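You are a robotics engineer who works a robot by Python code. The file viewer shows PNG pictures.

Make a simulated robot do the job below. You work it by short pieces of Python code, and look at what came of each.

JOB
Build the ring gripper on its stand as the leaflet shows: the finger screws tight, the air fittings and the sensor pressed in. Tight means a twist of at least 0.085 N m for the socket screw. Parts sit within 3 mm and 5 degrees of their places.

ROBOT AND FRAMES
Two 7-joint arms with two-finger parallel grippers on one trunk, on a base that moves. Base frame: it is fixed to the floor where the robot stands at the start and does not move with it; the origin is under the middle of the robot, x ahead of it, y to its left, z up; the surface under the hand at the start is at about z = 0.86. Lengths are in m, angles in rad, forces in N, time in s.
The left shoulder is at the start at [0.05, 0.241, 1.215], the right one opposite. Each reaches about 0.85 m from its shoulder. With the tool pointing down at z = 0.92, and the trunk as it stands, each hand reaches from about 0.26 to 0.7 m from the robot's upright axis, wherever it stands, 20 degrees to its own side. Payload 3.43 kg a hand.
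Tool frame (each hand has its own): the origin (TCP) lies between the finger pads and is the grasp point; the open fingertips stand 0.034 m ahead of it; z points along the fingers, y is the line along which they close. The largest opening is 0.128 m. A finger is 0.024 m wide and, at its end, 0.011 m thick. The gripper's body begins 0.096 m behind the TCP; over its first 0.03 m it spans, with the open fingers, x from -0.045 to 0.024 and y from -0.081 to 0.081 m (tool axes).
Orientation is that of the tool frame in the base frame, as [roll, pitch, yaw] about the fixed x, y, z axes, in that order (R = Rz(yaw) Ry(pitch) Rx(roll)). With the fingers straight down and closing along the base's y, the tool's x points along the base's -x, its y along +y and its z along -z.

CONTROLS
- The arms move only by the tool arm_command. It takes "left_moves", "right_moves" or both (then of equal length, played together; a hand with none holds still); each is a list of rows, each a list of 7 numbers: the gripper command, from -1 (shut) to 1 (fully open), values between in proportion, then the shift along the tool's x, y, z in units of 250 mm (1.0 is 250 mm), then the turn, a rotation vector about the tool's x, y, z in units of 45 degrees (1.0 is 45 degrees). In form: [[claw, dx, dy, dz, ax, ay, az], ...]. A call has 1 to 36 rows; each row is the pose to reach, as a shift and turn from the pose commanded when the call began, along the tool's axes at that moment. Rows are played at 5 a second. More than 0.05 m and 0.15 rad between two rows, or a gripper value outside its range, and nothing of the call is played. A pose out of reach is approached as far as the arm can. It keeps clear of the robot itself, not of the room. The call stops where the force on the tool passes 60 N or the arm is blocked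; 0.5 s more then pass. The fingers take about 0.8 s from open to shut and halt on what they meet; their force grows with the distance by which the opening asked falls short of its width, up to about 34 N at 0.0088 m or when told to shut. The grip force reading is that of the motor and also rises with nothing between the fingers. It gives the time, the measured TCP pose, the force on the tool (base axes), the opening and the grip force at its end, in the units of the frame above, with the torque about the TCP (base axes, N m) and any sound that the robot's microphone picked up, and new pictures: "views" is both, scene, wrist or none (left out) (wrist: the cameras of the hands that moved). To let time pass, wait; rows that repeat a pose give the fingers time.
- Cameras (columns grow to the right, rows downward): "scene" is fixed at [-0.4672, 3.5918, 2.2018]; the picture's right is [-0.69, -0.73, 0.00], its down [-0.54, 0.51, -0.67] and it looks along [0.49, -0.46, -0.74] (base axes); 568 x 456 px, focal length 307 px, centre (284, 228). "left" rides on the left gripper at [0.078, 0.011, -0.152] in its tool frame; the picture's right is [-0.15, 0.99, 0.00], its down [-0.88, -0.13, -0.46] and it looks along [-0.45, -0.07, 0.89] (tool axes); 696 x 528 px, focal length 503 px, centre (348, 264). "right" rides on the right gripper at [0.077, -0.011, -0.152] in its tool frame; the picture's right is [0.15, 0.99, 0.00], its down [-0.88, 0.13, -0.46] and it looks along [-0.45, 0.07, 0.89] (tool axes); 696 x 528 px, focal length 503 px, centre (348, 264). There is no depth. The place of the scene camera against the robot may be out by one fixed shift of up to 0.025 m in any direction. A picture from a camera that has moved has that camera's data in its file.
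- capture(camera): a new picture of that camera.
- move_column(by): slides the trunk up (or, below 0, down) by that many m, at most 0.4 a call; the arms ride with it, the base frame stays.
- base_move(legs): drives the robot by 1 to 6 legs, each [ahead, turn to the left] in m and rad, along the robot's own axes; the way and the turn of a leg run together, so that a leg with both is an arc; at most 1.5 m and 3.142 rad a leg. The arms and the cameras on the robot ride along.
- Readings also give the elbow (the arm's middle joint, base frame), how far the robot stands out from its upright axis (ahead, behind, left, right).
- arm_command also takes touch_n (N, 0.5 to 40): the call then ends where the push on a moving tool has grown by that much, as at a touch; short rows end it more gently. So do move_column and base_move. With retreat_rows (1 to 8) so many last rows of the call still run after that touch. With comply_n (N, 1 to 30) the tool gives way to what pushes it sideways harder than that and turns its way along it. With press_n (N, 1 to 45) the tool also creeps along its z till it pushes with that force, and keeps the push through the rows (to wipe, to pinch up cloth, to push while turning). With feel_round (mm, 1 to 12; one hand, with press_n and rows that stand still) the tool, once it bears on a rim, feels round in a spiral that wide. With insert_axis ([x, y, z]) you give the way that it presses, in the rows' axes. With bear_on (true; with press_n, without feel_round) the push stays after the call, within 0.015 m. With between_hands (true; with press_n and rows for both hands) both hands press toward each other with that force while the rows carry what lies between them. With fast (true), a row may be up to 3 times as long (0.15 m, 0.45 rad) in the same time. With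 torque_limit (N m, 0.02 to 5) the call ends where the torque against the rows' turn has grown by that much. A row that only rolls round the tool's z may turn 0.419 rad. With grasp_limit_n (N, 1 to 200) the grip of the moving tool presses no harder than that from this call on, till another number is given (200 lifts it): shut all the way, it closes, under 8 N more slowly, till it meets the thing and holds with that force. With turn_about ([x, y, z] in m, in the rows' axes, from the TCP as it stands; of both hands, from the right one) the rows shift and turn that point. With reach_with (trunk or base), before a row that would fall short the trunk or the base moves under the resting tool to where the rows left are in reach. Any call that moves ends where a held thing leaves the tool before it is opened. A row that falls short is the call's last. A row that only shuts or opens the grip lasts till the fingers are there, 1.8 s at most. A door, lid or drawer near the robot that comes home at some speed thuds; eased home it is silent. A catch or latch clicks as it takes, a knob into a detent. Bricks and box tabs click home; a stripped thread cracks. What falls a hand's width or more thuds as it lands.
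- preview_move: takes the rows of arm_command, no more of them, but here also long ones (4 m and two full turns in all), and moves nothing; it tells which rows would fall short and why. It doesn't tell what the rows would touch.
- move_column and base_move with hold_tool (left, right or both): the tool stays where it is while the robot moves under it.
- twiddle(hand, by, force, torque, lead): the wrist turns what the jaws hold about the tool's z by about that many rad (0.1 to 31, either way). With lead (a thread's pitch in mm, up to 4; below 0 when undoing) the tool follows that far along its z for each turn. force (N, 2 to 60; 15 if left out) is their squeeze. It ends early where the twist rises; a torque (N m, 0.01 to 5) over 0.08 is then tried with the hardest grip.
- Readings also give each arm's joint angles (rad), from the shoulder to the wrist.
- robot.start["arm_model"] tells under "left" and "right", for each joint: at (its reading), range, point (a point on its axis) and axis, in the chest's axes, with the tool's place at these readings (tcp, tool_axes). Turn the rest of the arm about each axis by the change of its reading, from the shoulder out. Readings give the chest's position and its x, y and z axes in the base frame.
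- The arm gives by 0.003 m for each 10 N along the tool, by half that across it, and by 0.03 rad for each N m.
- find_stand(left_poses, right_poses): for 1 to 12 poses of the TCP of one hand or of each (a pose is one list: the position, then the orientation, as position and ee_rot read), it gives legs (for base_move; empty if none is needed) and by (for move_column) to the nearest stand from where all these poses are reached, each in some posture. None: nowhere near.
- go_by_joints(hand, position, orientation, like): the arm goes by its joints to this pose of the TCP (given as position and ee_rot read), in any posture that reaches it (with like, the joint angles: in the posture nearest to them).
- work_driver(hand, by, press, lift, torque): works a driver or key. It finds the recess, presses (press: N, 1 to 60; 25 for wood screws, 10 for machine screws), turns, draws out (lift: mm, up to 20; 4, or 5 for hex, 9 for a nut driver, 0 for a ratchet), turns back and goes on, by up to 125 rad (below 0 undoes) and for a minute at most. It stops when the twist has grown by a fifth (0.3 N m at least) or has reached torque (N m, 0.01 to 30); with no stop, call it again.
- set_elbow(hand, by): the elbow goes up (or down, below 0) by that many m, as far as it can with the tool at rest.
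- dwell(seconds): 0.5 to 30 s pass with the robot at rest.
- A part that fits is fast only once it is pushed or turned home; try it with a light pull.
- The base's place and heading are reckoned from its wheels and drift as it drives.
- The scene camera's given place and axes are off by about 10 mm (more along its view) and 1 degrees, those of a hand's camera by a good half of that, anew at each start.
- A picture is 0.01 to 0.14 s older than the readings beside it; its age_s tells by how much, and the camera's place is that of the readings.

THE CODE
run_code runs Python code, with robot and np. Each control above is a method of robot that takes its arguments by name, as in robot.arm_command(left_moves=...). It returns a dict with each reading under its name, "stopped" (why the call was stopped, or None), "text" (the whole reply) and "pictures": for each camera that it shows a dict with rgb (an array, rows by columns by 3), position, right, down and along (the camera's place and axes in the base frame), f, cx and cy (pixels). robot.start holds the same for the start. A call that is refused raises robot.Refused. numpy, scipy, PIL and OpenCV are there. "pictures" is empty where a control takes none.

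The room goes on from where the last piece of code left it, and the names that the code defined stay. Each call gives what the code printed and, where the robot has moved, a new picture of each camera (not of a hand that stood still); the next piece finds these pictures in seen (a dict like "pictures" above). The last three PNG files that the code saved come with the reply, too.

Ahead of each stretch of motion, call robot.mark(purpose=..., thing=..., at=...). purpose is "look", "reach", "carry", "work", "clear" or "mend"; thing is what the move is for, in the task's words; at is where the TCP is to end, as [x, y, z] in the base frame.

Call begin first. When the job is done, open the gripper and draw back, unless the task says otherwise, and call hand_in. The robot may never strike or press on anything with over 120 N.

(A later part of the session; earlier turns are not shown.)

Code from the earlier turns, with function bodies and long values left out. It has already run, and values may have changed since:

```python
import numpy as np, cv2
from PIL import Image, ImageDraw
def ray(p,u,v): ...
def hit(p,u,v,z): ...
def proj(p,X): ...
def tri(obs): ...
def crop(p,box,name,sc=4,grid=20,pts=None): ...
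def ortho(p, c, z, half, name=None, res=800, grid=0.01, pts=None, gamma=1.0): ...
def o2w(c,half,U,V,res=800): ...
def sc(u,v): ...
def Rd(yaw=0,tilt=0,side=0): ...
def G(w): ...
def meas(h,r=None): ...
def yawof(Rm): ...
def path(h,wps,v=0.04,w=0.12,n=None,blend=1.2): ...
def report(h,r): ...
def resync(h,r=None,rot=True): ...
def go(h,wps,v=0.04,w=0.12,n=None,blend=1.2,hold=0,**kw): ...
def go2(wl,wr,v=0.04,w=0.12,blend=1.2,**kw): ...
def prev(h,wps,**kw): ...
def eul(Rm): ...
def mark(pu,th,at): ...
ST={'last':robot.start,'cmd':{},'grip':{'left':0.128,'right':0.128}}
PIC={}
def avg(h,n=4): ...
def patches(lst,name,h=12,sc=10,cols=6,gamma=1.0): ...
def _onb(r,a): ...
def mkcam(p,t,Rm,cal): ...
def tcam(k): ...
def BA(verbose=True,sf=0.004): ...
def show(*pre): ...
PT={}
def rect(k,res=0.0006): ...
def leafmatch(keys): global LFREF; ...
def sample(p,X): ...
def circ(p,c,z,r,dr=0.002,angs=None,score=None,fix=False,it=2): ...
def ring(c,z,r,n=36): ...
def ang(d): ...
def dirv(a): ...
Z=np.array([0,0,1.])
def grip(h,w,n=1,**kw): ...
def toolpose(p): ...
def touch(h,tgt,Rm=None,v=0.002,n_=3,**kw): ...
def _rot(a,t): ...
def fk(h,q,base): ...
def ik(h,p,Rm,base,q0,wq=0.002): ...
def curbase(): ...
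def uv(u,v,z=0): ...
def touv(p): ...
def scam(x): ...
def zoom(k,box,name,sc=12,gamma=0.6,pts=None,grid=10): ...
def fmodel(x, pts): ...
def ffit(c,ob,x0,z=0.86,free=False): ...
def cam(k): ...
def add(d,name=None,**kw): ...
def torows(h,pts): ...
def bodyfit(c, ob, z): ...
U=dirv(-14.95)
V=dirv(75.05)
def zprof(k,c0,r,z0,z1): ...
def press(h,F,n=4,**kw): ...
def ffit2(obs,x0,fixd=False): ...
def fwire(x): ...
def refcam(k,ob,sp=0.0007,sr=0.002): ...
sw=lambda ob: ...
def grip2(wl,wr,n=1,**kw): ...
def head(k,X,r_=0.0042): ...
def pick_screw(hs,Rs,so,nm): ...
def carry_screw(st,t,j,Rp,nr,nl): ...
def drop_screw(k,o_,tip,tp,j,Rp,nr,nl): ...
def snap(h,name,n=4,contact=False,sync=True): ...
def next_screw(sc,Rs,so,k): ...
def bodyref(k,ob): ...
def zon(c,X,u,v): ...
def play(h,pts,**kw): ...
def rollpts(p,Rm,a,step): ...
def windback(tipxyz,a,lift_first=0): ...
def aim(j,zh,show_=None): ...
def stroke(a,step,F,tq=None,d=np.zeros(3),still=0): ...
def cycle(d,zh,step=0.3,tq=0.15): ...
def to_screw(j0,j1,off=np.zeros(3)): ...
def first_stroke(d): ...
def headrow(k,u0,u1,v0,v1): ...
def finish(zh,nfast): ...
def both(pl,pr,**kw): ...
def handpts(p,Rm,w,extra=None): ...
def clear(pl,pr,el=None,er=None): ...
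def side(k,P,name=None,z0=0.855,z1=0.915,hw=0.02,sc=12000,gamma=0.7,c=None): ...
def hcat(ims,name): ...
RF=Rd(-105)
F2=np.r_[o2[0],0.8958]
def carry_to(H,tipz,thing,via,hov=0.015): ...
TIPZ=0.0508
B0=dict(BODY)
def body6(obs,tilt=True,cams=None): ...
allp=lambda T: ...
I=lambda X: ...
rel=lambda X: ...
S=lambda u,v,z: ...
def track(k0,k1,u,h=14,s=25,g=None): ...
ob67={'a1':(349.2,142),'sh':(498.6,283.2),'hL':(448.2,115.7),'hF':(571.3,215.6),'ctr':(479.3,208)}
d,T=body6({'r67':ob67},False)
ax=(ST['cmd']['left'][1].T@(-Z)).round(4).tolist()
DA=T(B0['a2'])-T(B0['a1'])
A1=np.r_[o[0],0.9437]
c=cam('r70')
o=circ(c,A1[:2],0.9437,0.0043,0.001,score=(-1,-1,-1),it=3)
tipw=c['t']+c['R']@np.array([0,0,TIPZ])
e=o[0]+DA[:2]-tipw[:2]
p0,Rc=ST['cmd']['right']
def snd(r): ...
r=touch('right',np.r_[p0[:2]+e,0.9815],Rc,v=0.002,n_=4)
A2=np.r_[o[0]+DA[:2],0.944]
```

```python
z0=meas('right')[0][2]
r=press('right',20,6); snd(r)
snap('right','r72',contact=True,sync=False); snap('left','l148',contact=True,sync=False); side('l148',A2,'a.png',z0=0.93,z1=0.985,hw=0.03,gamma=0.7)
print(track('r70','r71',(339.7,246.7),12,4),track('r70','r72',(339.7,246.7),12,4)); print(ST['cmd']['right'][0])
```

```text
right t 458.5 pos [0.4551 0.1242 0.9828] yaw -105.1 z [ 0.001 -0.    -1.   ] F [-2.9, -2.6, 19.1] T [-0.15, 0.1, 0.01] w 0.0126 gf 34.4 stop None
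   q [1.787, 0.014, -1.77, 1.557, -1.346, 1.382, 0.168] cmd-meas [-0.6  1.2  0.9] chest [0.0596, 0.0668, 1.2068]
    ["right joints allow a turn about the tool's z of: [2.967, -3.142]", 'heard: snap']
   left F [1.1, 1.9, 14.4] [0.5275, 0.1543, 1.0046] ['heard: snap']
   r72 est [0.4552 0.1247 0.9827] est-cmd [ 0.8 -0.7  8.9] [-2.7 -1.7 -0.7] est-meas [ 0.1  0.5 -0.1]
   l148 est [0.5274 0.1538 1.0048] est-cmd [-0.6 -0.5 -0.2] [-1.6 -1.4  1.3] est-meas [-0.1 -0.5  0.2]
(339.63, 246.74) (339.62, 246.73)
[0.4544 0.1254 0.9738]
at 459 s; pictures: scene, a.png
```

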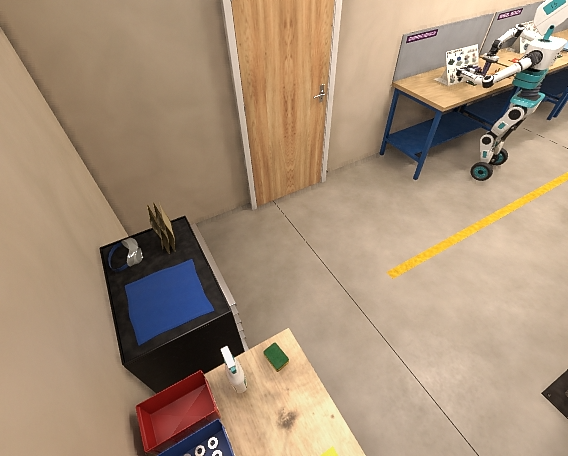

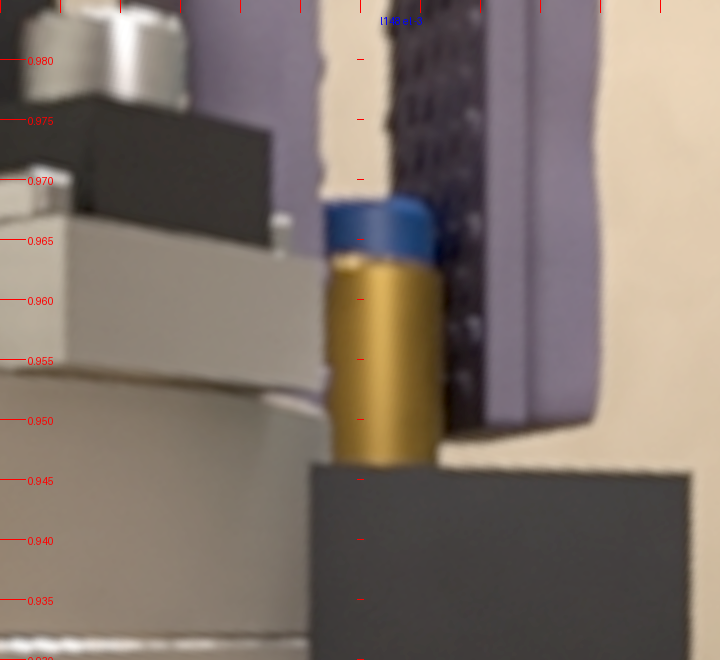

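```python
p0,Rc=ST['cmd']['right']; zs=meas('right')[0][2]
mark('work','air fitting (light pull to check)',np.r_[p0[:2],zs+0.0015])
r=go('right',[(np.r_[p0[:2],zs+0.0015],Rc,0.,0.003)],v=0.003,blend=0.4,hold=2); snd(r); print(zs,meas('right')[0][2])
```

```text
right t 460.0 pos [0.4552 0.1242 0.9828] yaw -105.1 z [-0.001 -0.002 -1.   ] F [-0.1, -1.3, -4.4] T [-0.07, -0.02, 0.0] w 0.0126 gf 34.4 stop None
   q [1.789, 0.014, -1.77, 1.56, -1.344, 1.384, 0.171] cmd-meas [-0.8  1.2  1.5] chest [0.0599, 0.0685, 1.2078]
    ["right joints allow a turn about the tool's z of: [3.142, -3.142]"]
   left F [-1.6, 1.3, 14.9] [0.5277, 0.1543, 1.0045] []
0.9828 0.9828
at 460 s; pictures: scene
```

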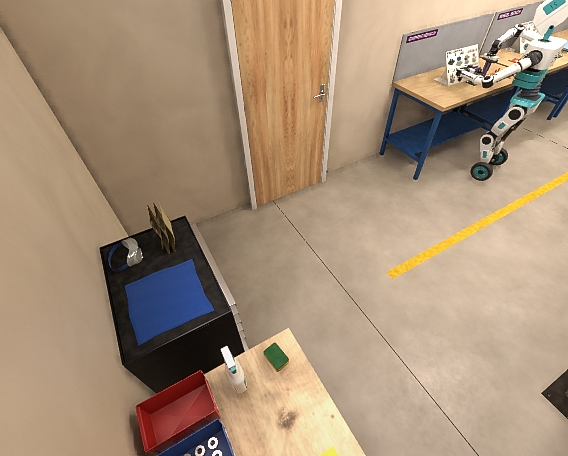

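```python
def leave_to(P,thing,nxt,zg,zh):
    p0,Rc=ST['cmd']['right']
    wps=[(p0+Z*0.028,Rc,0.021,0.01),(p0+Z*0.062-V*0.01,RF,0.021,0.02),(np.r_[p0[0]-0.02,p0[1]-0.10,1.05],RF,0.03,0.04),(np.r_[P[0],P[1]+0.04,0.99],RF,0.03,0.04),(np.r_[P[:2],zh],RF,0.03,0.015)]
    mark('clear',thing,p0+Z*0.06)
    r=grip('right',0.021,1); assert r['right_gripper_width']>0.018
    mark('reach',nxt,np.r_[P[:2],zg])
    r=go('right',wps,v=0.04); snd(r); return r
r=leave_to(F2,'air fitting','second air fitting',0.9122,0.944)
snap('right','r73'); c=cam('r73')
o=circ(c,F2[:2],0.8958,0.0028,0.0014,score=(0,0,1),it=3); print(o)
u=np.ravel(proj(c,F2)); zoom('r73',(int(u[0])-50,int(u[1])-50,int(u[0])+50,int(u[1])+50),'a.png',sc=6,gamma=0.8,pts=proj(c,np.r_[ring(o[0],0.8958,o[1],12),ring(o[0],0.889,0.007,24)]))
snap('left','l149',contact=True,sync=False); zoom('l149',(60,0,460,260),'b.png',sc=2,gamma=0.7,grid=20)
```

```text
right t 462.3 pos [0.4562 0.1257 0.9815] yaw -105.1 z [ 0.003 -0.001 -1.   ] F [-0.2, 0.1, -0.7] T [0.0, 0.02, 0.0] w 0.0219 gf 0.1 stop None
   q [1.787, 0.016, -1.772, 1.56, -1.349, 1.381, 0.171] cmd-meas [-1.8 -0.3  2.8] chest [0.0596, 0.0685, 1.2079]
    ["right joints allow a turn about the tool's z of: [3.142, -3.142]"]
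right t 466.6 pos [ 0.4537 -0.2555  0.9446] yaw -105.2 z [-0.    -0.003 -1.   ] F [-0.4, -0.1, -0.4] T [0.0, -0.01, 0.0] w 0.0285 gf 0.0 stop None
   q [1.785, 1.164, -1.916, 2.018, -1.559, 1.405, -0.494] cmd-meas [-2.3  1.5 -0.6] chest [0.0586, 0.0675, 1.2063]
    ["right joints allow a turn about the tool's z of: [3.491, -2.443]"]
   left F [-1.8, 1.0, 14.9] [0.5277, 0.1543, 1.0045] []
   r73 est [ 0.4527 -0.2548  0.9441] est-cmd [ 1.3 -0.8  0.1] [-2.6 -0.3 -1.9] est-meas [-1.   0.7 -0.5]
(array([ 0.4512, -0.2545]), 0.00286, 4e-05)
   l149 est [0.5283 0.1538 1.0046] est-cmd [ 0.3 -0.5 -0.4] [-4.  -0.   0.9] est-meas [ 0.6 -0.5  0.1]
at 467 s; pictures: scene, right, a.png, b.png
```

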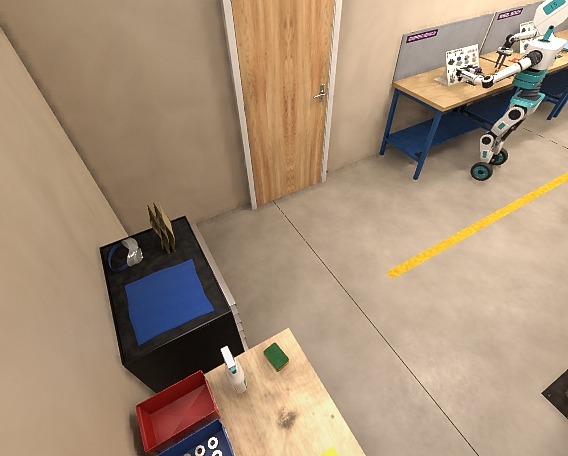

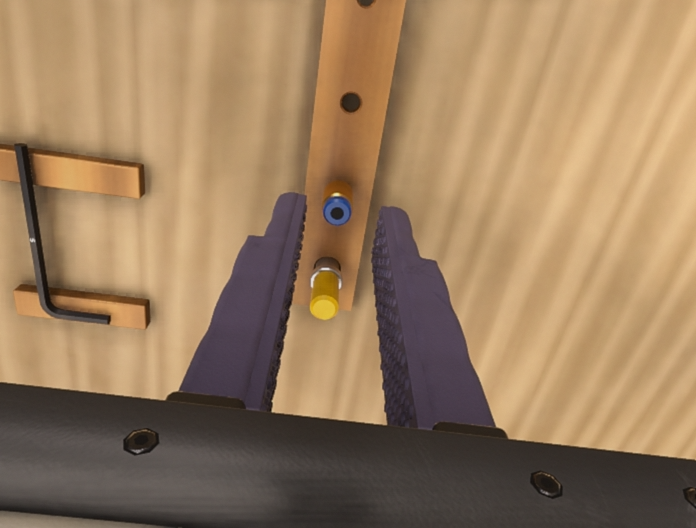

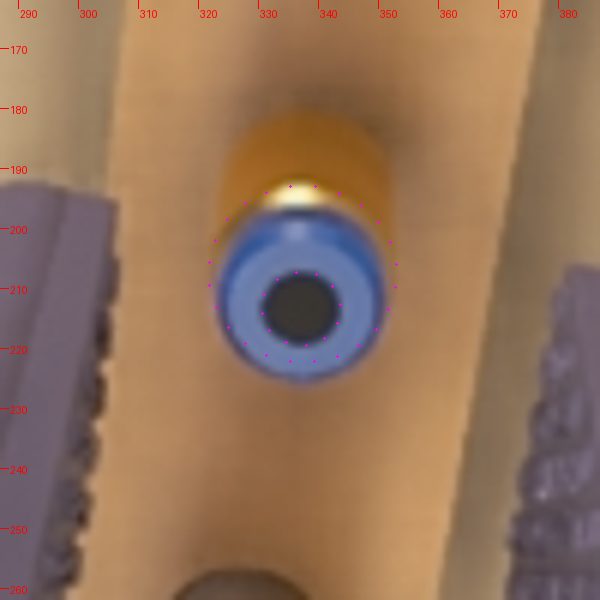

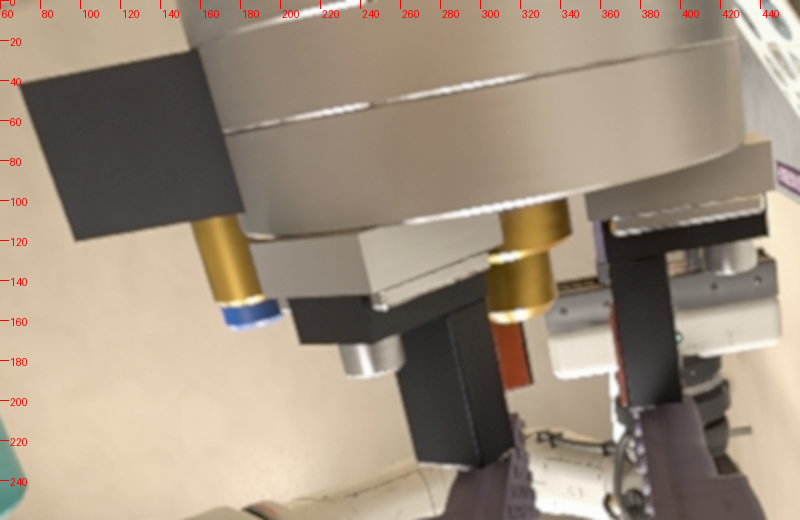

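```python
F2=np.r_[o[0],0.8958]
r=go('right',[(np.r_[F2[:2],0.9122],RF,0.023,0.01)],v=0.01,blend=0.8)
r=grip('right',0.,2,grasp_limit_n=200)
snap('right','r74'); c=cam('r74')
o=circ(c,c['t'][:2],0.8958,0.0028,0.0012,score=(0,0,1),it=3); tt=(np.r_[o[0],0.8958]-c['t'])@c['R']; print(o,'top in tool',tt)
TIPZ=c['t'][2]-0.860; print(TIPZ)
if 0.011<r['right_gripper_width']<0.014 and np.linalg.norm(tt[:2])<0.002:
    A1=A2-DA*[1,1,0]
    r=carry_to(A1,TIPZ,'second air fitting',[A1[0]-0.012,A1[1]-0.035,1.062],hov=0.010); snd(r)
    snap('right','r75'); c=cam('r75')
    o=circ(c,A1[:2],0.9437,0.0043,0.0015,score=(-1,-1,-1),it=3,angs=np.arange(75-80,75+81,5),fix=True); tipw=c['t']+c['R']@np.r_[tt[:2],TIPZ]; print(o,A1,tipw)
    zoom('r75',(290,150,400,280),'a.png',sc=7,gamma=0.5,pts=proj(c,ring(o[0],0.9437,0.0043,12)),grid=10)
```

```text
right t 468.3 pos [ 0.4511 -0.255   0.9115] yaw -105.1 z [ 0.    -0.004 -1.   ] F [-0.9, -0.3, 0.0] T [0.01, 0.0, 0.02] w 0.0224 gf 0.0 stop None
   q [1.716, 1.154, -1.941, 2.009, -1.621, 1.335, -0.482] cmd-meas [0.1 0.5 0.7] chest [0.0586, 0.0675, 1.2063]
    ["right joints allow a turn about the tool's z of: [3.491, -2.443]"]
right t 469.1 pos [ 0.4506 -0.255   0.9114] yaw -105.1 z [ 0.004 -0.005 -1.   ] F [0.7, -0.4, 0.3] T [0.04, -0.01, 0.01] w 0.0124 gf 33.8 stop None
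   q [1.716, 1.157, -1.941, 2.014, -1.625, 1.333, -0.48] cmd-meas [0.6 0.5 0.8] chest [0.0586, 0.0676, 1.2063]
    ["right joints allow a turn about the tool's z of: [3.491, -2.443]"]
   r74 est [ 0.451  -0.2543  0.9117] est-cmd [-0.3  0.2 -0.5] [-3.7 -2.2 -1.6] est-meas [0.4 0.7 0.3]
(array([ 0.451 , -0.2546]), 0.00287, 0.0) top in tool [-0.0002  0.      0.0159]
0.05165582686130532
22 every row is in reach
clear [282, 282, 283, 285, 286, 278, 260, 240, 224, 207, 187, 149, 111, 73, 38, 11, 2, 4, 2, 3, 2, 2]
right t 473.8 pos [0.4612 0.1535 1.0043] yaw -105.1 z [ 0.002 -0.005 -1.   ] F [-0.6, -0.1, -0.3] T [-0.01, 0.01, -0.02] w 0.0124 gf 34.2 stop None
   q [1.817, -0.077, -1.737, 1.433, -1.3, 1.431, 0.136] cmd-meas [0.4 0.  1.4] chest [0.0602, 0.0682, 1.2067]
    ["right joints allow a turn about the tool's z of: [2.967, -3.142]"]
   left F [-1.0, 2.3, 15.1] [0.5277, 0.1542, 1.0045] []
   r75 est [0.4613 0.1535 1.0053] est-cmd [-0.3 -0.  -0.3] [-3.6 -1.1 -0.7] est-meas [ 0.1 -0.   1. ]
(array([0.4614, 0.1528]), 0.0043, 8e-05) [0.4616 0.1535 0.944 ] [0.4614 0.1531 0.9537]
at 474 s; pictures: scene, right, a.png
```

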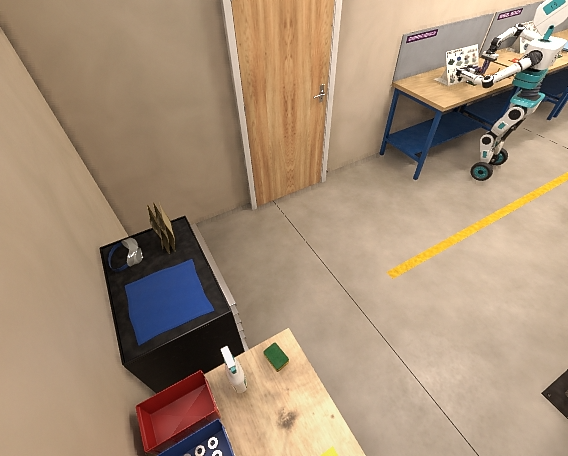

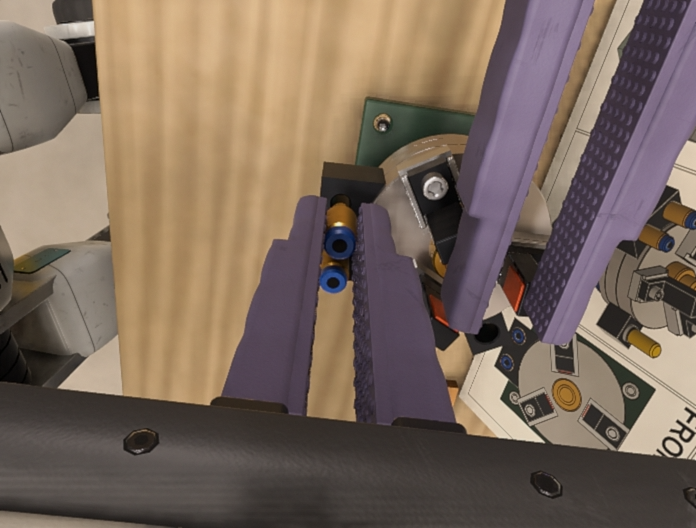

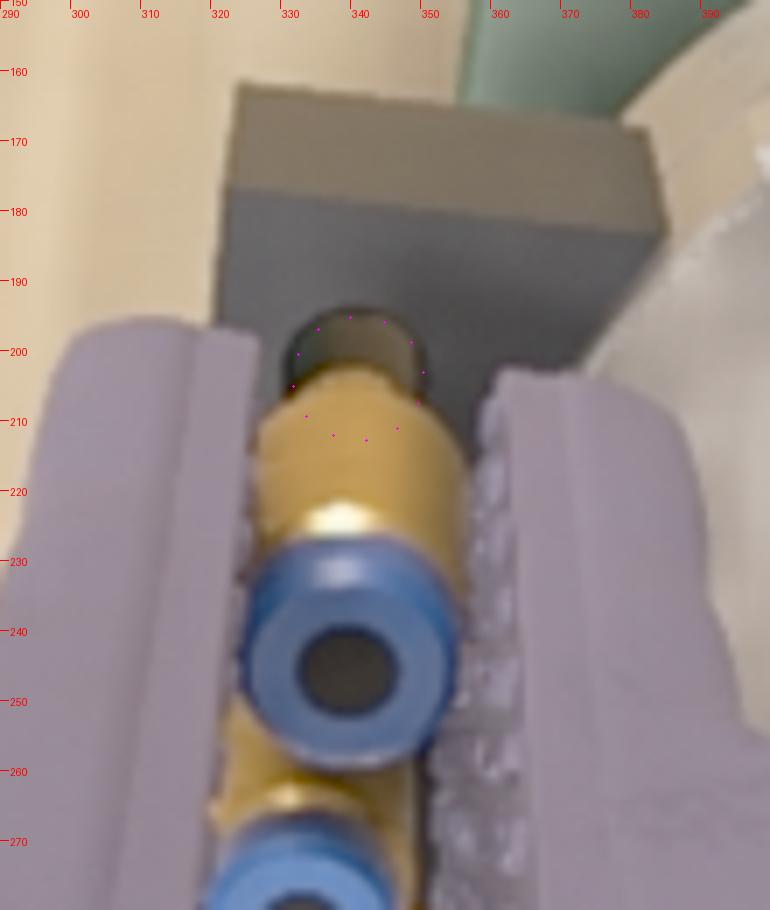

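```python
def seat(xy,zseat,thing):
    p0,Rc=ST['cmd']['right']
    mark('work',thing+' (press in)',np.r_[xy,zseat])
    r=touch('right',np.r_[xy,zseat-0.001],Rc,v=0.0025,n_=4); snd(r)
    z=meas('right')[0][2]
    if z>zseat+0.003: print('HIGH',z,zseat); return False
    r=press('right',20,6); snd(r); heard='snap' in r['text']
    p0,Rc=ST['cmd']['right']; zs=meas('right')[0][2]
    mark('work',thing+' (light pull to check)',np.r_[p0[:2],zs+0.0015])
    r=go('right',[(np.r_[p0[:2],zs+0.0015],Rc,0.,0.003)],v=0.003,blend=0.4,hold=2); snd(r); print(heard,zs,meas('right')[0][2]); return heard
print(seat(np.array([0.4614,0.1535]),0.9837,'second air fitting'))
snap('left','l150',contact=True,sync=False); side('l150',A1,'a.png',z0=0.93,z1=0.985,hw=0.03,gamma=0.7)
```

```text
right t 475.9 pos [0.4609 0.1525 0.9946] yaw -105.1 z [ 0.002 -0.007 -1.   ] F [-0.3, -2.2, -0.7] T [-0.09, 0.03, 0.01] w 0.0124 gf 34.2 stop stopped in row 8 (right hand): the force on the tool changed by as much as was asked; the commanded pose now lies on the row's line, as far along as the tool got
   q [1.799, -0.082, -1.752, 1.433, -1.316, 1.415, 0.141] cmd-meas [  0.5   1.  -11.9] chest [0.0602, 0.0681, 1.2067]
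    ["right joints allow a turn about the tool's z of: [2.967, -3.142]", "stopped in row 8 (right hand): the force on the tool changed by as much as was asked; the commanded pose now lies on the row's line, as far along as the tool got"]
   RESYNC
   left F [-0.1, 2.4, 14.9] [0.5277, 0.1542, 1.0045] ["stopped in row 8 (right hand): the force on the tool changed by as much as was asked; the commanded pose now lies on the row's line, as far along as the tool got"]
HIGH 0.9946 0.9837
False
   l150 est [0.5281 0.1538 1.0047] est-cmd [ 0.1 -0.5 -0.3] [-4.4  0.4 -1.6] est-meas [ 0.4 -0.4  0.2]
at 476 s; pictures: scene, right, a.png
```

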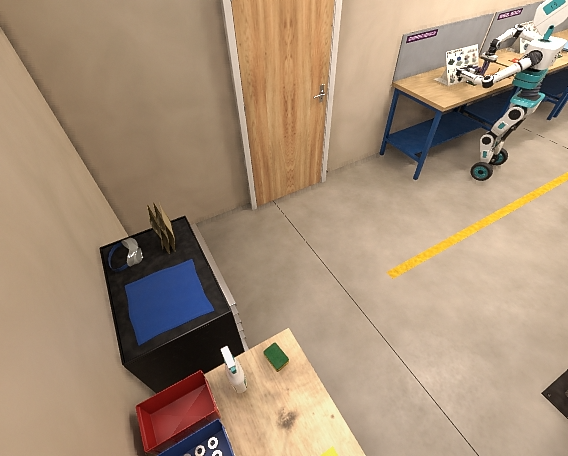

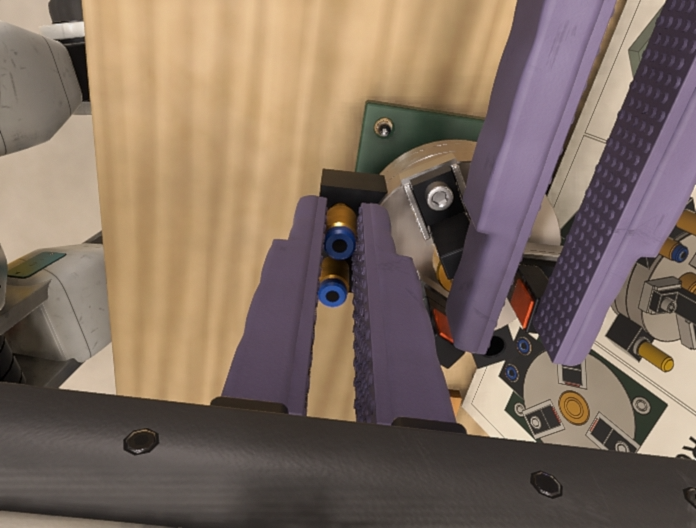

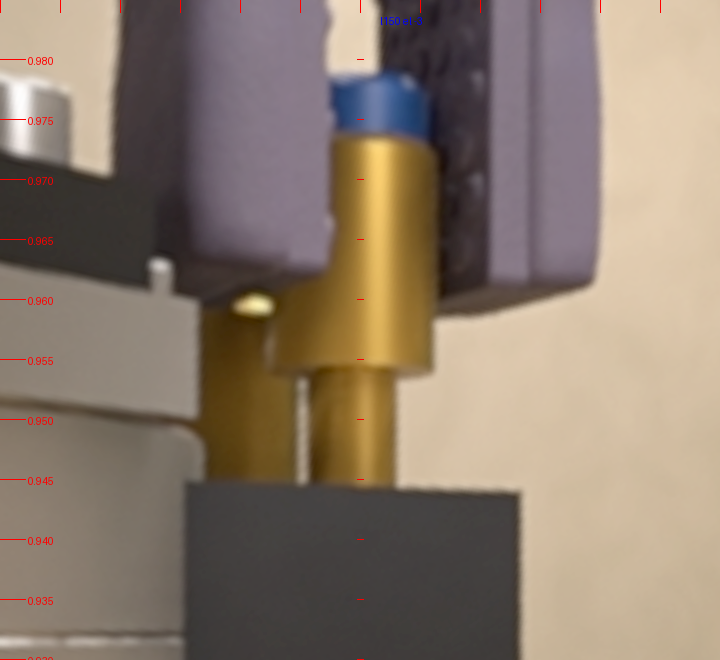

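```python
p0,Rc=ST['cmd']['right']; print(p0,meas('right')[0])
print(seat(p0[:2]+[-0.0001,-0.0005],0.9837,'second air fitting'))
snap('left','l151',contact=True,sync=False); side('l151',A1,'a.png',z0=0.93,z1=0.985,hw=0.03,gamma=0.7)
```

```text
[0.4614 0.1535 0.9946] [0.4609 0.1525 0.9946]
right t 476.9 pos [0.4611 0.1526 0.9948] yaw -105.1 z [ 0.002 -0.007 -1.   ] F [-0.8, -1.1, 1.1] T [-0.08, 0.05, 0.05] w 0.0124 gf 33.8 stop stopped in row 3 (right hand): the force on the tool changed by as much as was asked; the commanded pose now lies on the row's line, as far along as the tool got
   q [1.798, -0.082, -1.752, 1.431, -1.316, 1.415, 0.138] cmd-meas [  0.2   0.4 -12.1] chest [0.0601, 0.0681, 1.2067]
    ["right joints allow a turn about the tool's z of: [2.967, -3.142]", "stopped in row 3 (right hand): the force on the tool changed by as much as was asked; the commanded pose now lies on the row's line, as far along as the tool got"]
   RESYNC
   left F [-1.0, 2.0, 15.5] [0.5277, 0.1542, 1.0045] ["stopped in row 3 (right hand): the force on the tool changed by as much as was asked; the commanded pose now lies on the row's line, as far along as the tool got"]
HIGH 0.9948 0.9837
False
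   l151 est [0.5281 0.1537 1.0047] est-cmd [ 0.2 -0.6 -0.3] [-3.9 -0.1 -0.4] est-meas [ 0.4 -0.5  0.2]
at 477 s; pictures: scene, a.png
```

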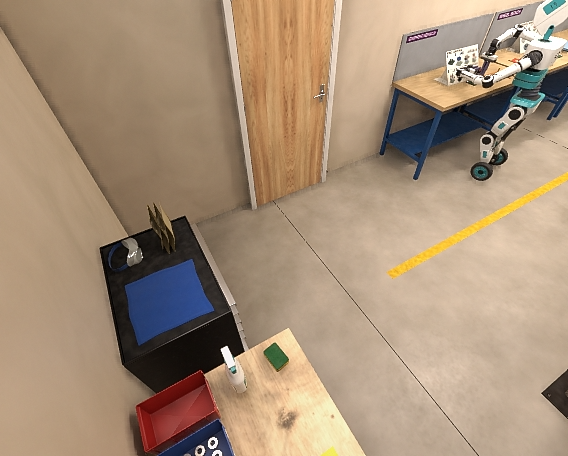

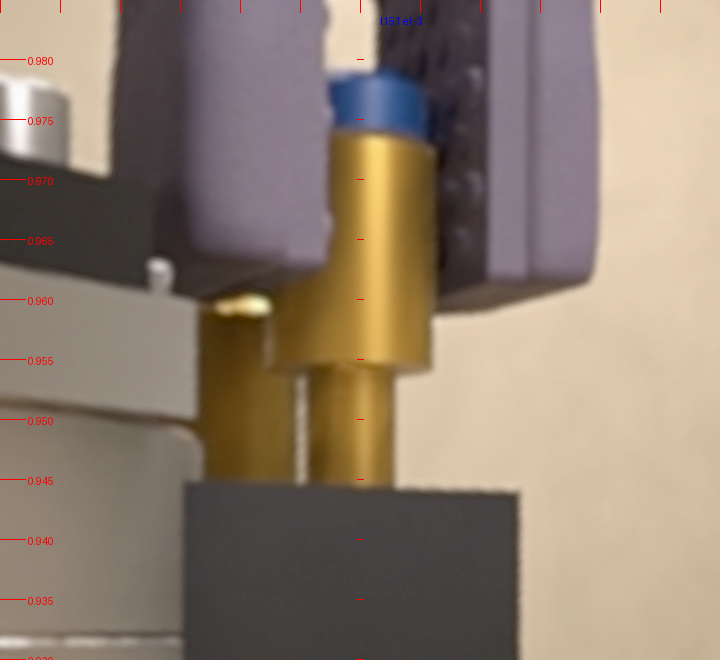

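```python
snap('right','r76',contact=True,sync=False)
def intool(k,u,v,z):
    c=cam(k); a=np.array(c['position']); b=hit(c,u,v,0.5); a=(a-c['t'])@c['R']; b=(b-c['t'])@c['R']; return a+(b-a)*(z-a[2])/(b[2]-a[2])
print('tip edge 1',intool('r67',339.5,203.3,0.0503),'2',intool('r75',340.8,202.5,0.0512))
for k in ('r75','r76'):
    c=cam(k); o=circ(c,A2[:2],0.9677,0.0028,0.0012,score=(0,0,1),it=3); o2=circ(c,c['t'][:2],c['t'][2]-0.0159,0.0028,0.0012,score=(0,0,1),it=3)
    print(k,'fit1 top',o,'-> a1',o[0]-DA[:2],'held top',o2,'tip',c['t']+c['R']@np.r_[tt[:2],TIPZ], c['R'][:,2])
c=cam('r75'); print('hole outer',circ(c,A1[:2],0.9437,0.0048,0.0008,score=(1,1,1),it=3,angs=np.arange(75-80,75+81,5),fix=True))
c=cam('r70'); print('r70 hole outer',circ(c,A1[:2],0.9437,0.0048,0.0006,score=(1,1,1),it=3))
hcat([Image.fromarray((255*(PIC[k]['rgb'][160:320,310:395]/255.)**0.5).astype('u1')).resize((85*5,160*5),Image.BICUBIC) for k in ('r70','r75','r76')],'a.png')
```

```text
r76 est [0.4607 0.153  0.9953] est-cmd [-0.6 -0.5  0.5] [-5.3 -0.9 -1.2] est-meas [-0.4  0.4  0.5]
tip edge 1 [ 0.0041 -0.0011  0.0503] 2 [ 0.0042 -0.0006  0.0512]
r75 fit1 top (array([0.4547, 0.1255]), 0.0028, 4e-05) -> a1 [0.461  0.1529] held top (array([0.4613, 0.1532]), 0.00283, 0.0) tip [0.4614 0.1531 0.9537] [ 0.0011 -0.0036 -1.    ]
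r76 fit1 top (array([0.4538, 0.1239]), 0.00281, 3e-05) -> a1 [0.46   0.1513] held top (array([0.4607, 0.1527]), 0.00284, 0.0) tip [0.4608 0.1525 0.9436] [ 0.0013 -0.0064 -1.    ]
hole outer (array([0.4614, 0.1533]), 0.0048, 8e-05)
r70 hole outer (array([0.4616, 0.1535]), 0.00511, 5e-05)
at 477 s; pictures: a.png
```

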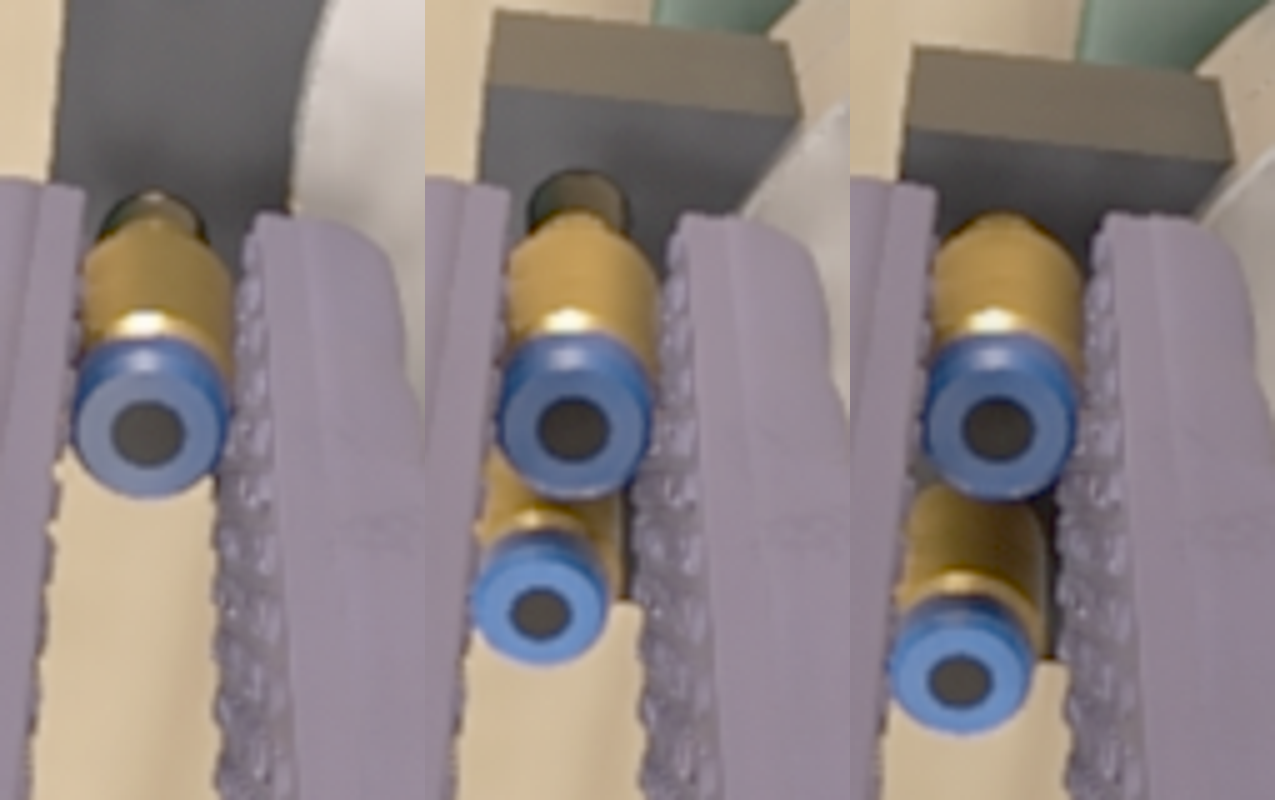

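```python
p0,Rc=ST['cmd']['right']; xy=p0[:2]+[-0.0006,-0.0014]
mark('work','second air fitting (press in)',np.r_[xy,0.9837])
r=go('right',[(np.r_[xy,p0[2]+0.0002],Rc,0.,0.002)],v=0.002,blend=0.3)
print(seat(xy,0.9837,'second air fitting'))
snap('left','l152',contact=True,sync=False); side('l152',A1,'a.png',z0=0.93,z1=0.985,hw=0.03,gamma=0.7)
```

```text
right t 477.7 pos [0.4602 0.1526 0.9948] yaw -105.1 z [ 0.002 -0.005 -1.   ] F [-0.4, 0.5, 0.0] T [-0.01, 0.04, -0.04] w 0.0124 gf 33.6 stop None
   q [1.799, -0.077, -1.751, 1.44, -1.318, 1.414, 0.143] cmd-meas [ 0.6 -0.5  0.2] chest [0.0602, 0.0682, 1.2067]
    ["right joints allow a turn about the tool's z of: [2.967, -3.142]"]
right t 479.6 pos [0.4612 0.1523 0.9842] yaw -105.1 z [ 0.003 -0.004 -1.   ] F [1.4, 3.2, -1.6] T [0.07, -0.04, 0.06] w 0.0124 gf 34.5 stop stopped in row 6 (right hand): the force on the tool changed by as much as was asked; the commanded pose now lies on the row's line, as far along as the tool got
   q [1.784, -0.075, -1.765, 1.445, -1.333, 1.396, 0.147] cmd-meas [-0.4 -0.2 -1.5] chest [0.0605, 0.0685, 1.2066]
    ["right joints allow a turn about the tool's z of: [2.967, -3.142]", 'heard: snap', "stopped in row 6 (right hand): the force on the tool changed by as much as was asked; the commanded pose now lies on the row's line, as far along as the tool got"]
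   RESYNC
   left F [-1.3, 0.7, 15.1] [0.5277, 0.1542, 1.0045] ['heard: snap', "stopped in row 6 (right hand): the force on the tool changed by as much as was asked; the commanded pose now lies on the row's line, as far along as the tool got"]
right t 481.1 pos [0.4611 0.1524 0.984 ] yaw -105.1 z [ 0.005 -0.001 -1.   ] F [-0.3, -1.4, 19.0] T [-0.08, 0.05, -0.01] w 0.0124 gf 34.5 stop None
   q [1.78, -0.077, -1.765, 1.442, -1.335, 1.396, 0.147] cmd-meas [-0.3 -0.3  0.2] chest [0.0594, 0.0673, 1.2073]
    ["right joints allow a turn about the tool's z of: [2.967, -3.142]"]
   left F [-0.4, 1.6, 14.1] [0.5275, 0.1542, 1.0046] []
right t 482.6 pos [0.4612 0.1523 0.9842] yaw -105.1 z [ 0.003 -0.003 -1.   ] F [1.7, 1.5, -5.4] T [0.11, -0.04, -0.03] w 0.0124 gf 34.1 stop None
   q [1.782, -0.075, -1.763, 1.445, -1.333, 1.396, 0.147] cmd-meas [-0.4 -0.2  1.3] chest [0.0606, 0.0669, 1.2066]
    ["right joints allow a turn about the tool's z of: [2.967, -3.142]"]
   left F [-0.9, 0.6, 15.6] [0.5277, 0.1541, 1.0045] []
False 0.984 0.9842
False
   l152 est [0.5282 0.1536 1.0047] est-cmd [ 0.2 -0.6 -0.3] [-5.   1.1 -0.1] est-meas [ 0.5 -0.5  0.2]
at 483 s; pictures: scene, right, a.png
```

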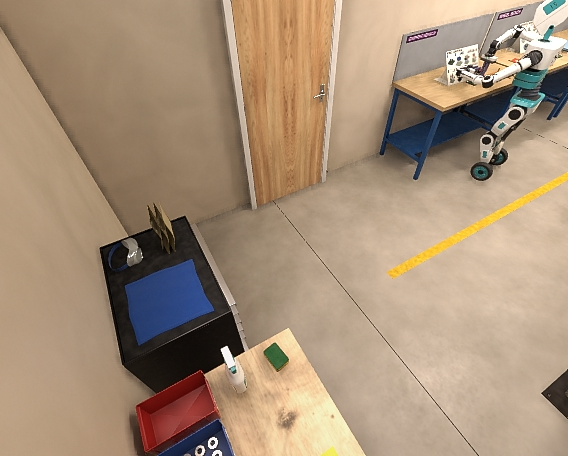

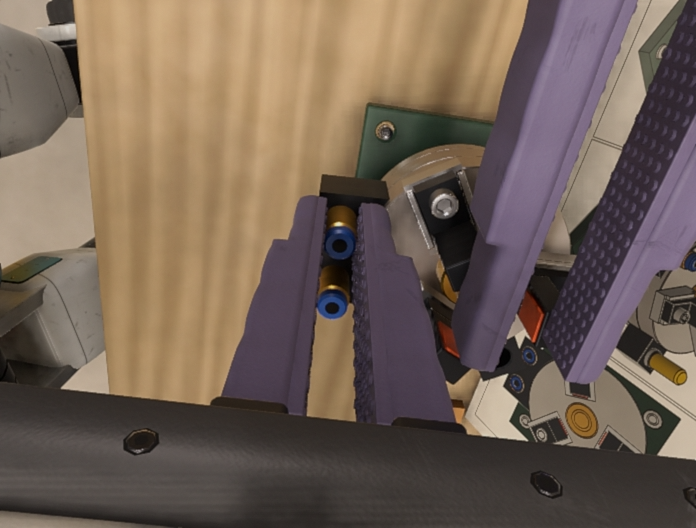

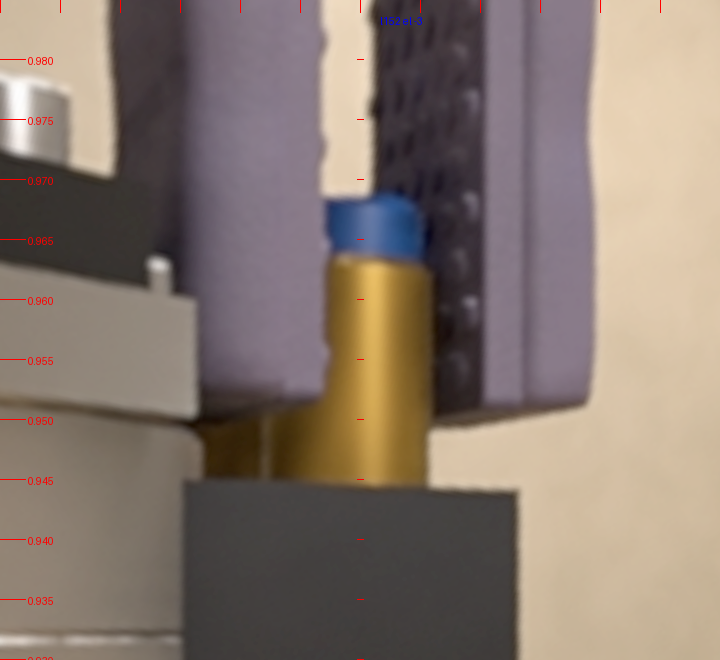

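```python
c=cam('r73'); SE=hit(c,323.7,308.7,0.9068); print(SE,PT['sen'])
r=leave_to(SE,'second air fitting','sensor',0.9205,0.955)
snap('right','r77'); c=cam('r77')
u=np.ravel(proj(c,SE)); zoom('r77',(int(u[0])-50,int(u[1])-70,int(u[0])+50,int(u[1])+30),'a.png',sc=8,gamma=1,pts=proj(c,np.r_[ring(SE,0.9068,0.005,16),ring(SE,0.8815,0.008,24)]))
print(circ(c,SE[:2],0.9055,0.0065,0.0015,score=(-1,-1,2),it=3,angs=np.arange(255-100,255+101,5)))
```

```text
[ 0.4401 -0.2954  0.9068] [ 0.4406 -0.2964  0.9054]
right t 484.3 pos [0.4614 0.1519 0.9845] yaw -105.1 z [ 0.003 -0.001 -1.   ] F [0.1, 0.5, -0.5] T [-0.03, 0.02, -0.06] w 0.0216 gf 0.1 stop None
   q [1.782, -0.075, -1.763, 1.445, -1.335, 1.396, 0.147] cmd-meas [-0.6  0.2  1. ] chest [0.0603, 0.0667, 1.2067]
    ["right joints allow a turn about the tool's z of: [2.967, -3.142]"]
right t 489.0 pos [ 0.4389 -0.2955  0.9541] yaw -105.1 z [ 0.002  0.001 -1.   ] F [0.5, 0.5, -0.6] T [0.0, -0.03, 0.0] w 0.0287 gf 0.0 stop None
   q [1.827, 1.295, -1.911, 2.023, -1.55, 1.454, -0.62] cmd-meas [1.2 0.1 0.9] chest [0.0607, 0.068, 1.2047]
    ["right joints allow a turn about the tool's z of: [3.491, -2.269]"]
   left F [-0.4, 1.1, 16.1] [0.5277, 0.1541, 1.0045] []
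   r77 est [ 0.4398 -0.2949  0.9546] est-cmd [-0.3  0.4 -0.4] [ 0.  -1.1 -0.1] est-meas [0.9 0.6 0.5]
(array([ 0.4398, -0.2952]), 0.00639, 5e-05)
at 489 s; pictures: scene, right, a.png
```

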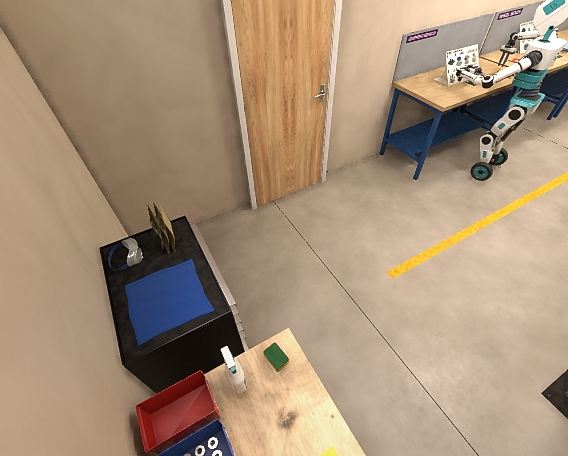

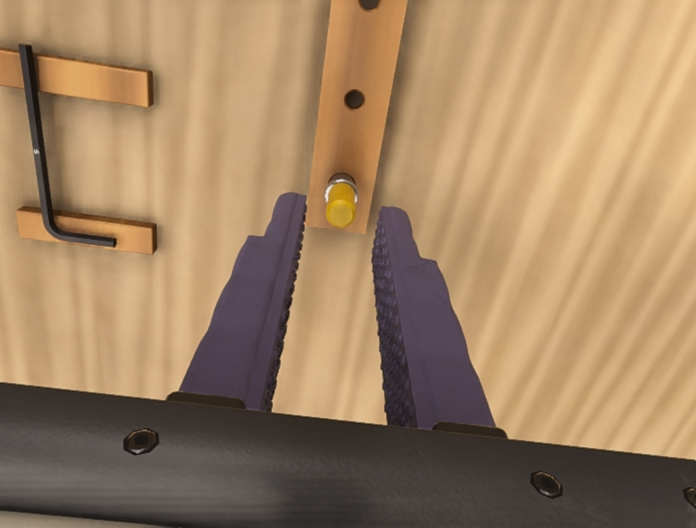

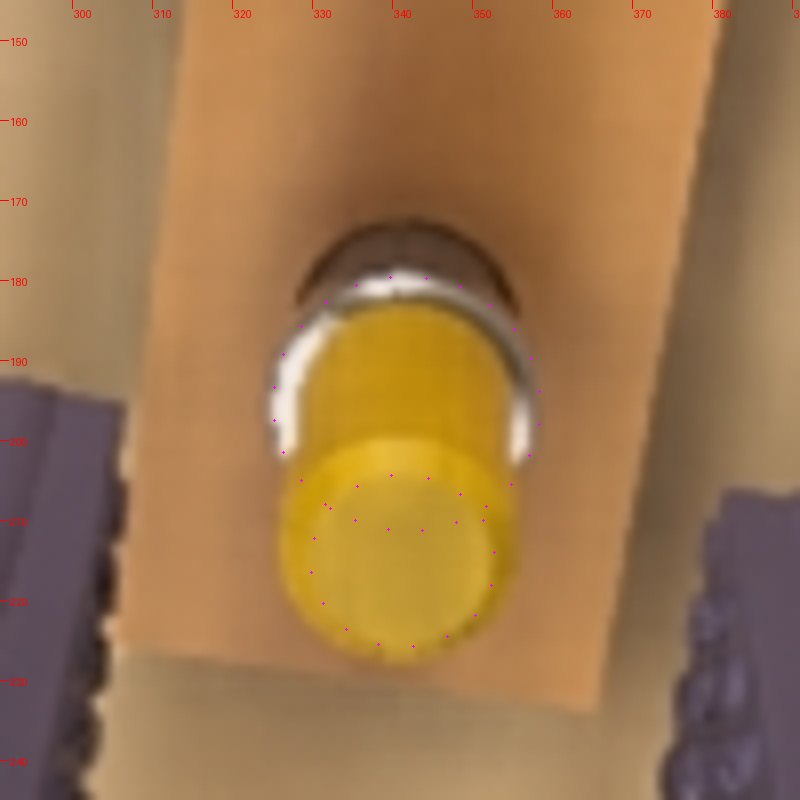

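```python
SE=np.array([0.4399,-0.2952,0.9068])
r=go('right',[(np.r_[SE[:2],0.9205],RF,0.023,0.01)],v=0.01,blend=0.8)
r=grip('right',0.,2,grasp_limit_n=200)
snap('right','r78'); c=cam('r78')
o=circ(c,c['t'][:2],0.9055,0.0064,0.0015,score=(-1,-1,2),it=3,angs=np.arange(255-60,255+61,5),fix=True); tt=(np.r_[o[0],0.9055]-c['t'])@c['R']; print(o,'top in tool',tt)
TIPZ=c['t'][2]-0.860; print(TIPZ); SH=T(B0['sh']); print(SH)
if 0.009<r['right_gripper_width']<0.014 and np.linalg.norm(tt[:2])<0.002:
    r=carry_to(SH,TIPZ,'sensor',[SH[0]-0.025,SH[1]-0.06,1.06],hov=0.02); snd(r)
    snap('right','r79'); c=cam('r79')
    zoom('r79',(290,150,400,280),'a.png',sc=7,gamma=0.5,pts=proj(c,ring(SH,0.944,0.007,16)),grid=10)
    print(c['t'],c['R'][:,2])
```

```text
right t 491.0 pos [ 0.4407 -0.2947  0.9213] yaw -105.1 z [ 0.003  0.    -1.   ] F [0.4, 0.3, 0.0] T [-0.01, -0.01, -0.01] w 0.0226 gf 0.0 stop None
   q [1.749, 1.283, -1.939, 2.012, -1.611, 1.368, -0.611] cmd-meas [-0.8 -0.5 -0.8] chest [0.0607, 0.068, 1.2047]
    ["right joints allow a turn about the tool's z of: [3.491, -2.269]"]
right t 492.0 pos [ 0.4405 -0.2948  0.9213] yaw -105.1 z [ 0.003  0.    -1.   ] F [-0.8, -0.8, -0.5] T [-0.04, 0.03, -0.01] w 0.0114 gf 33.9 stop None
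   q [1.749, 1.283, -1.939, 2.012, -1.611, 1.368, -0.611] cmd-meas [-0.6 -0.4 -0.8] chest [0.0606, 0.0679, 1.2047]
    ["right joints allow a turn about the tool's z of: [3.491, -2.269]"]
   r78 est [ 0.4403 -0.295   0.9209] est-cmd [0.4 0.2 0.4] [-0.5 -2.2  0.1] est-meas [-0.2 -0.2 -0.4]
(array([ 0.4403, -0.2953]), 0.0064, 0.0001) top in tool [-0.0003 -0.      0.0154]
0.06087166368814567
[0.53   0.0717 0.944 ]
21 every row is in reach
clear [325, 326, 327, 329, 329, 317, 294, 268, 245, 223, 204, 173, 137, 108, 85, 66, 52, 44, 42, 42, 42]
right t 496.6 pos [0.5293 0.072  1.0257] yaw -104.9 z [-0.001  0.002 -1.   ] F [0.1, 0.4, -0.8] T [0.0, 0.0, 0.0] w 0.0114 gf 33.9 stop None
   q [1.81, 0.129, -1.724, 1.386, -1.311, 1.497, -0.106] cmd-meas [ 0.7 -0.3 -0.8] chest [0.06, 0.0676, 1.2075]
    ["right joints allow a turn about the tool's z of: [3.491, -2.793]"]
   left F [-1.1, 0.8, 15.0] [0.5277, 0.1541, 1.0045] []
   r79 est [0.5297 0.0712 1.0252] est-cmd [-0.2 -0.6  0.3] [1.4 1.2 1. ] est-meas [ 0.4 -0.8 -0.5]
[0.5297 0.0712 1.0252] [-0.0012  0.0014 -1.    ]
at 497 s; pictures: scene, right, a.png
```

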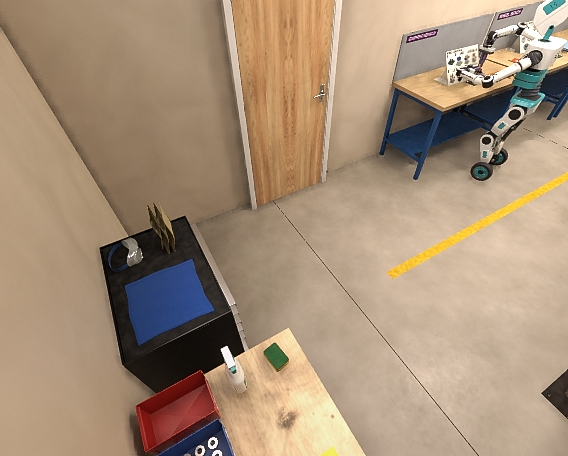

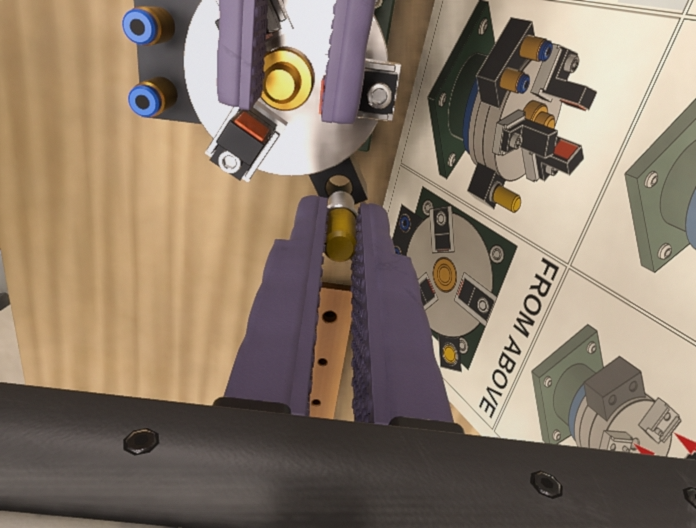

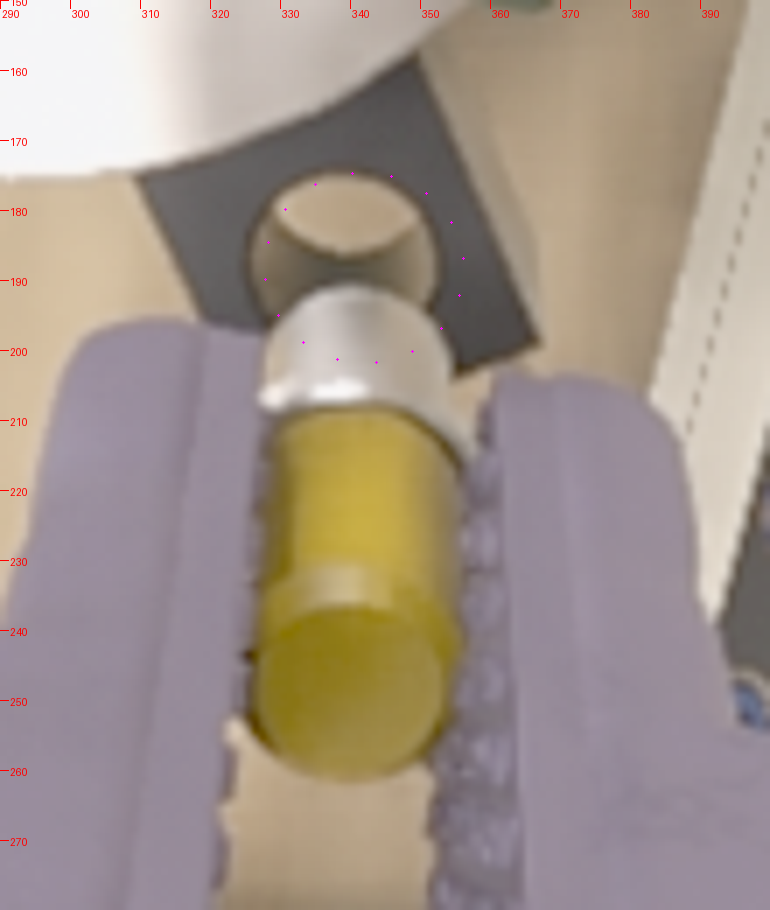

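```python
c=cam('r79')
oh=circ(c,SH[:2]-U[:2]*0.0016,0.944,0.0065,0.0008,score=(-1,-1,-1),it=3,angs=np.arange(75-105,75+106,5)); print('hole',oh)
zt=c['t'][2]-TIPZ+0.001
os_=circ(c,c['t'][:2],zt,0.006,0.0012,score=(-1,-1,-1),it=3,angs=np.arange(75-70,75+71,5),fix=True); ts=(np.r_[os_[0],zt]-c['t'])@c['R']; print('shank',os_,ts)
print(circ(c,c['t'][:2],zt,0.006,0.0012,score=(-1,-1,-1),it=3,angs=np.arange(75-80,75+81,5)))
oR=circ(c,hit(c,229.5,161,0.9697)[:2],0.9697,0.0048,0.001,score=(-1,-1,-1),it=3); oF=circ(c,hit(c,380.5,95,0.9697)[:2],0.9697,0.0048,0.001,score=(-1,-1,-1),it=3); print(oR,oF)
oA=circ(c,hit(c,141,101,0.9677)[:2],0.9677,0.0028,0.001,score=(0,0,1),it=3); print(oA)
REF=(oR[0]+oA[0])/2
if oh[2]<0.0002 and np.linalg.norm(ts[:2])<0.0015:
    tgt=np.r_[oh[0],0.948]-RF@ts
    mark('carry','sensor',np.r_[tgt[:2],0.987])
    r=go('right',[(tgt,RF,0.,0.005)],v=0.005,blend=0.6)
    snap('right','r80'); c=cam('r80')
    oR2=circ(c,oR[0],0.9697,0.0048,0.001,score=(-1,-1,-1),it=3); oA2=circ(c,oA[0],0.9677,0.0028,0.0012,score=(0,0,1),it=3); sh_=(oR2[0]+oA2[0])/2-REF
    tipw=c['t']+c['R']@ts; e=oh[0]+sh_-tipw[:2]; print(oR2,oA2,sh_,'hole-tip',(e*1e3).round(2),tipw)
    zoom('r80',(290,150,400,280),'a.png',sc=7,gamma=0.5,pts=proj(c,ring(oh[0]+sh_,0.944,oh[1],16)),grid=10)
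```

```text
hole (array([0.5285, 0.0722]), 0.00642, 3e-05)
shank (array([0.5297, 0.0717]), 0.006, 4e-05) [ 0.0005 -0.0001  0.0599]
(array([0.5297, 0.0716]), 0.00609, 4e-05)
(array([0.4846, 0.0973]), 0.00468, 0.0001) (array([0.551 , 0.1171]), 0.00483, 7e-05)
(array([0.4541, 0.1255]), 0.00285, 3e-05)
right t 497.8 pos [0.5285 0.0728 1.0078] yaw -105.0 z [-0.003  0.003 -1.   ] F [0.2, 0.0, -0.1] T [0.0, -0.01, 0.0] w 0.0114 gf 34.2 stop None
   q [1.784, 0.126, -1.742, 1.395, -1.332, 1.47, -0.098] cmd-meas [-0.  -1.1  0.1] chest [0.06, 0.0676, 1.2075]
    ["right joints allow a turn about the tool's z of: [3.491, -2.793]"]
   r80 est [0.529  0.0719 1.0077] est-cmd [ 0.5  0.2 -0.2] [1.1 2.1 0.7] est-meas [ 0.5 -0.9 -0.1]
(array([0.485 , 0.0968]), 0.00468, 7e-05) (array([0.4545, 0.1249]), 0.00285, 1e-05) [ 0.0003 -0.0005] hole-tip [-0.04 -0.73] [0.5289 0.0724 0.9478]
at 498 s; pictures: scene, right, a.png
```

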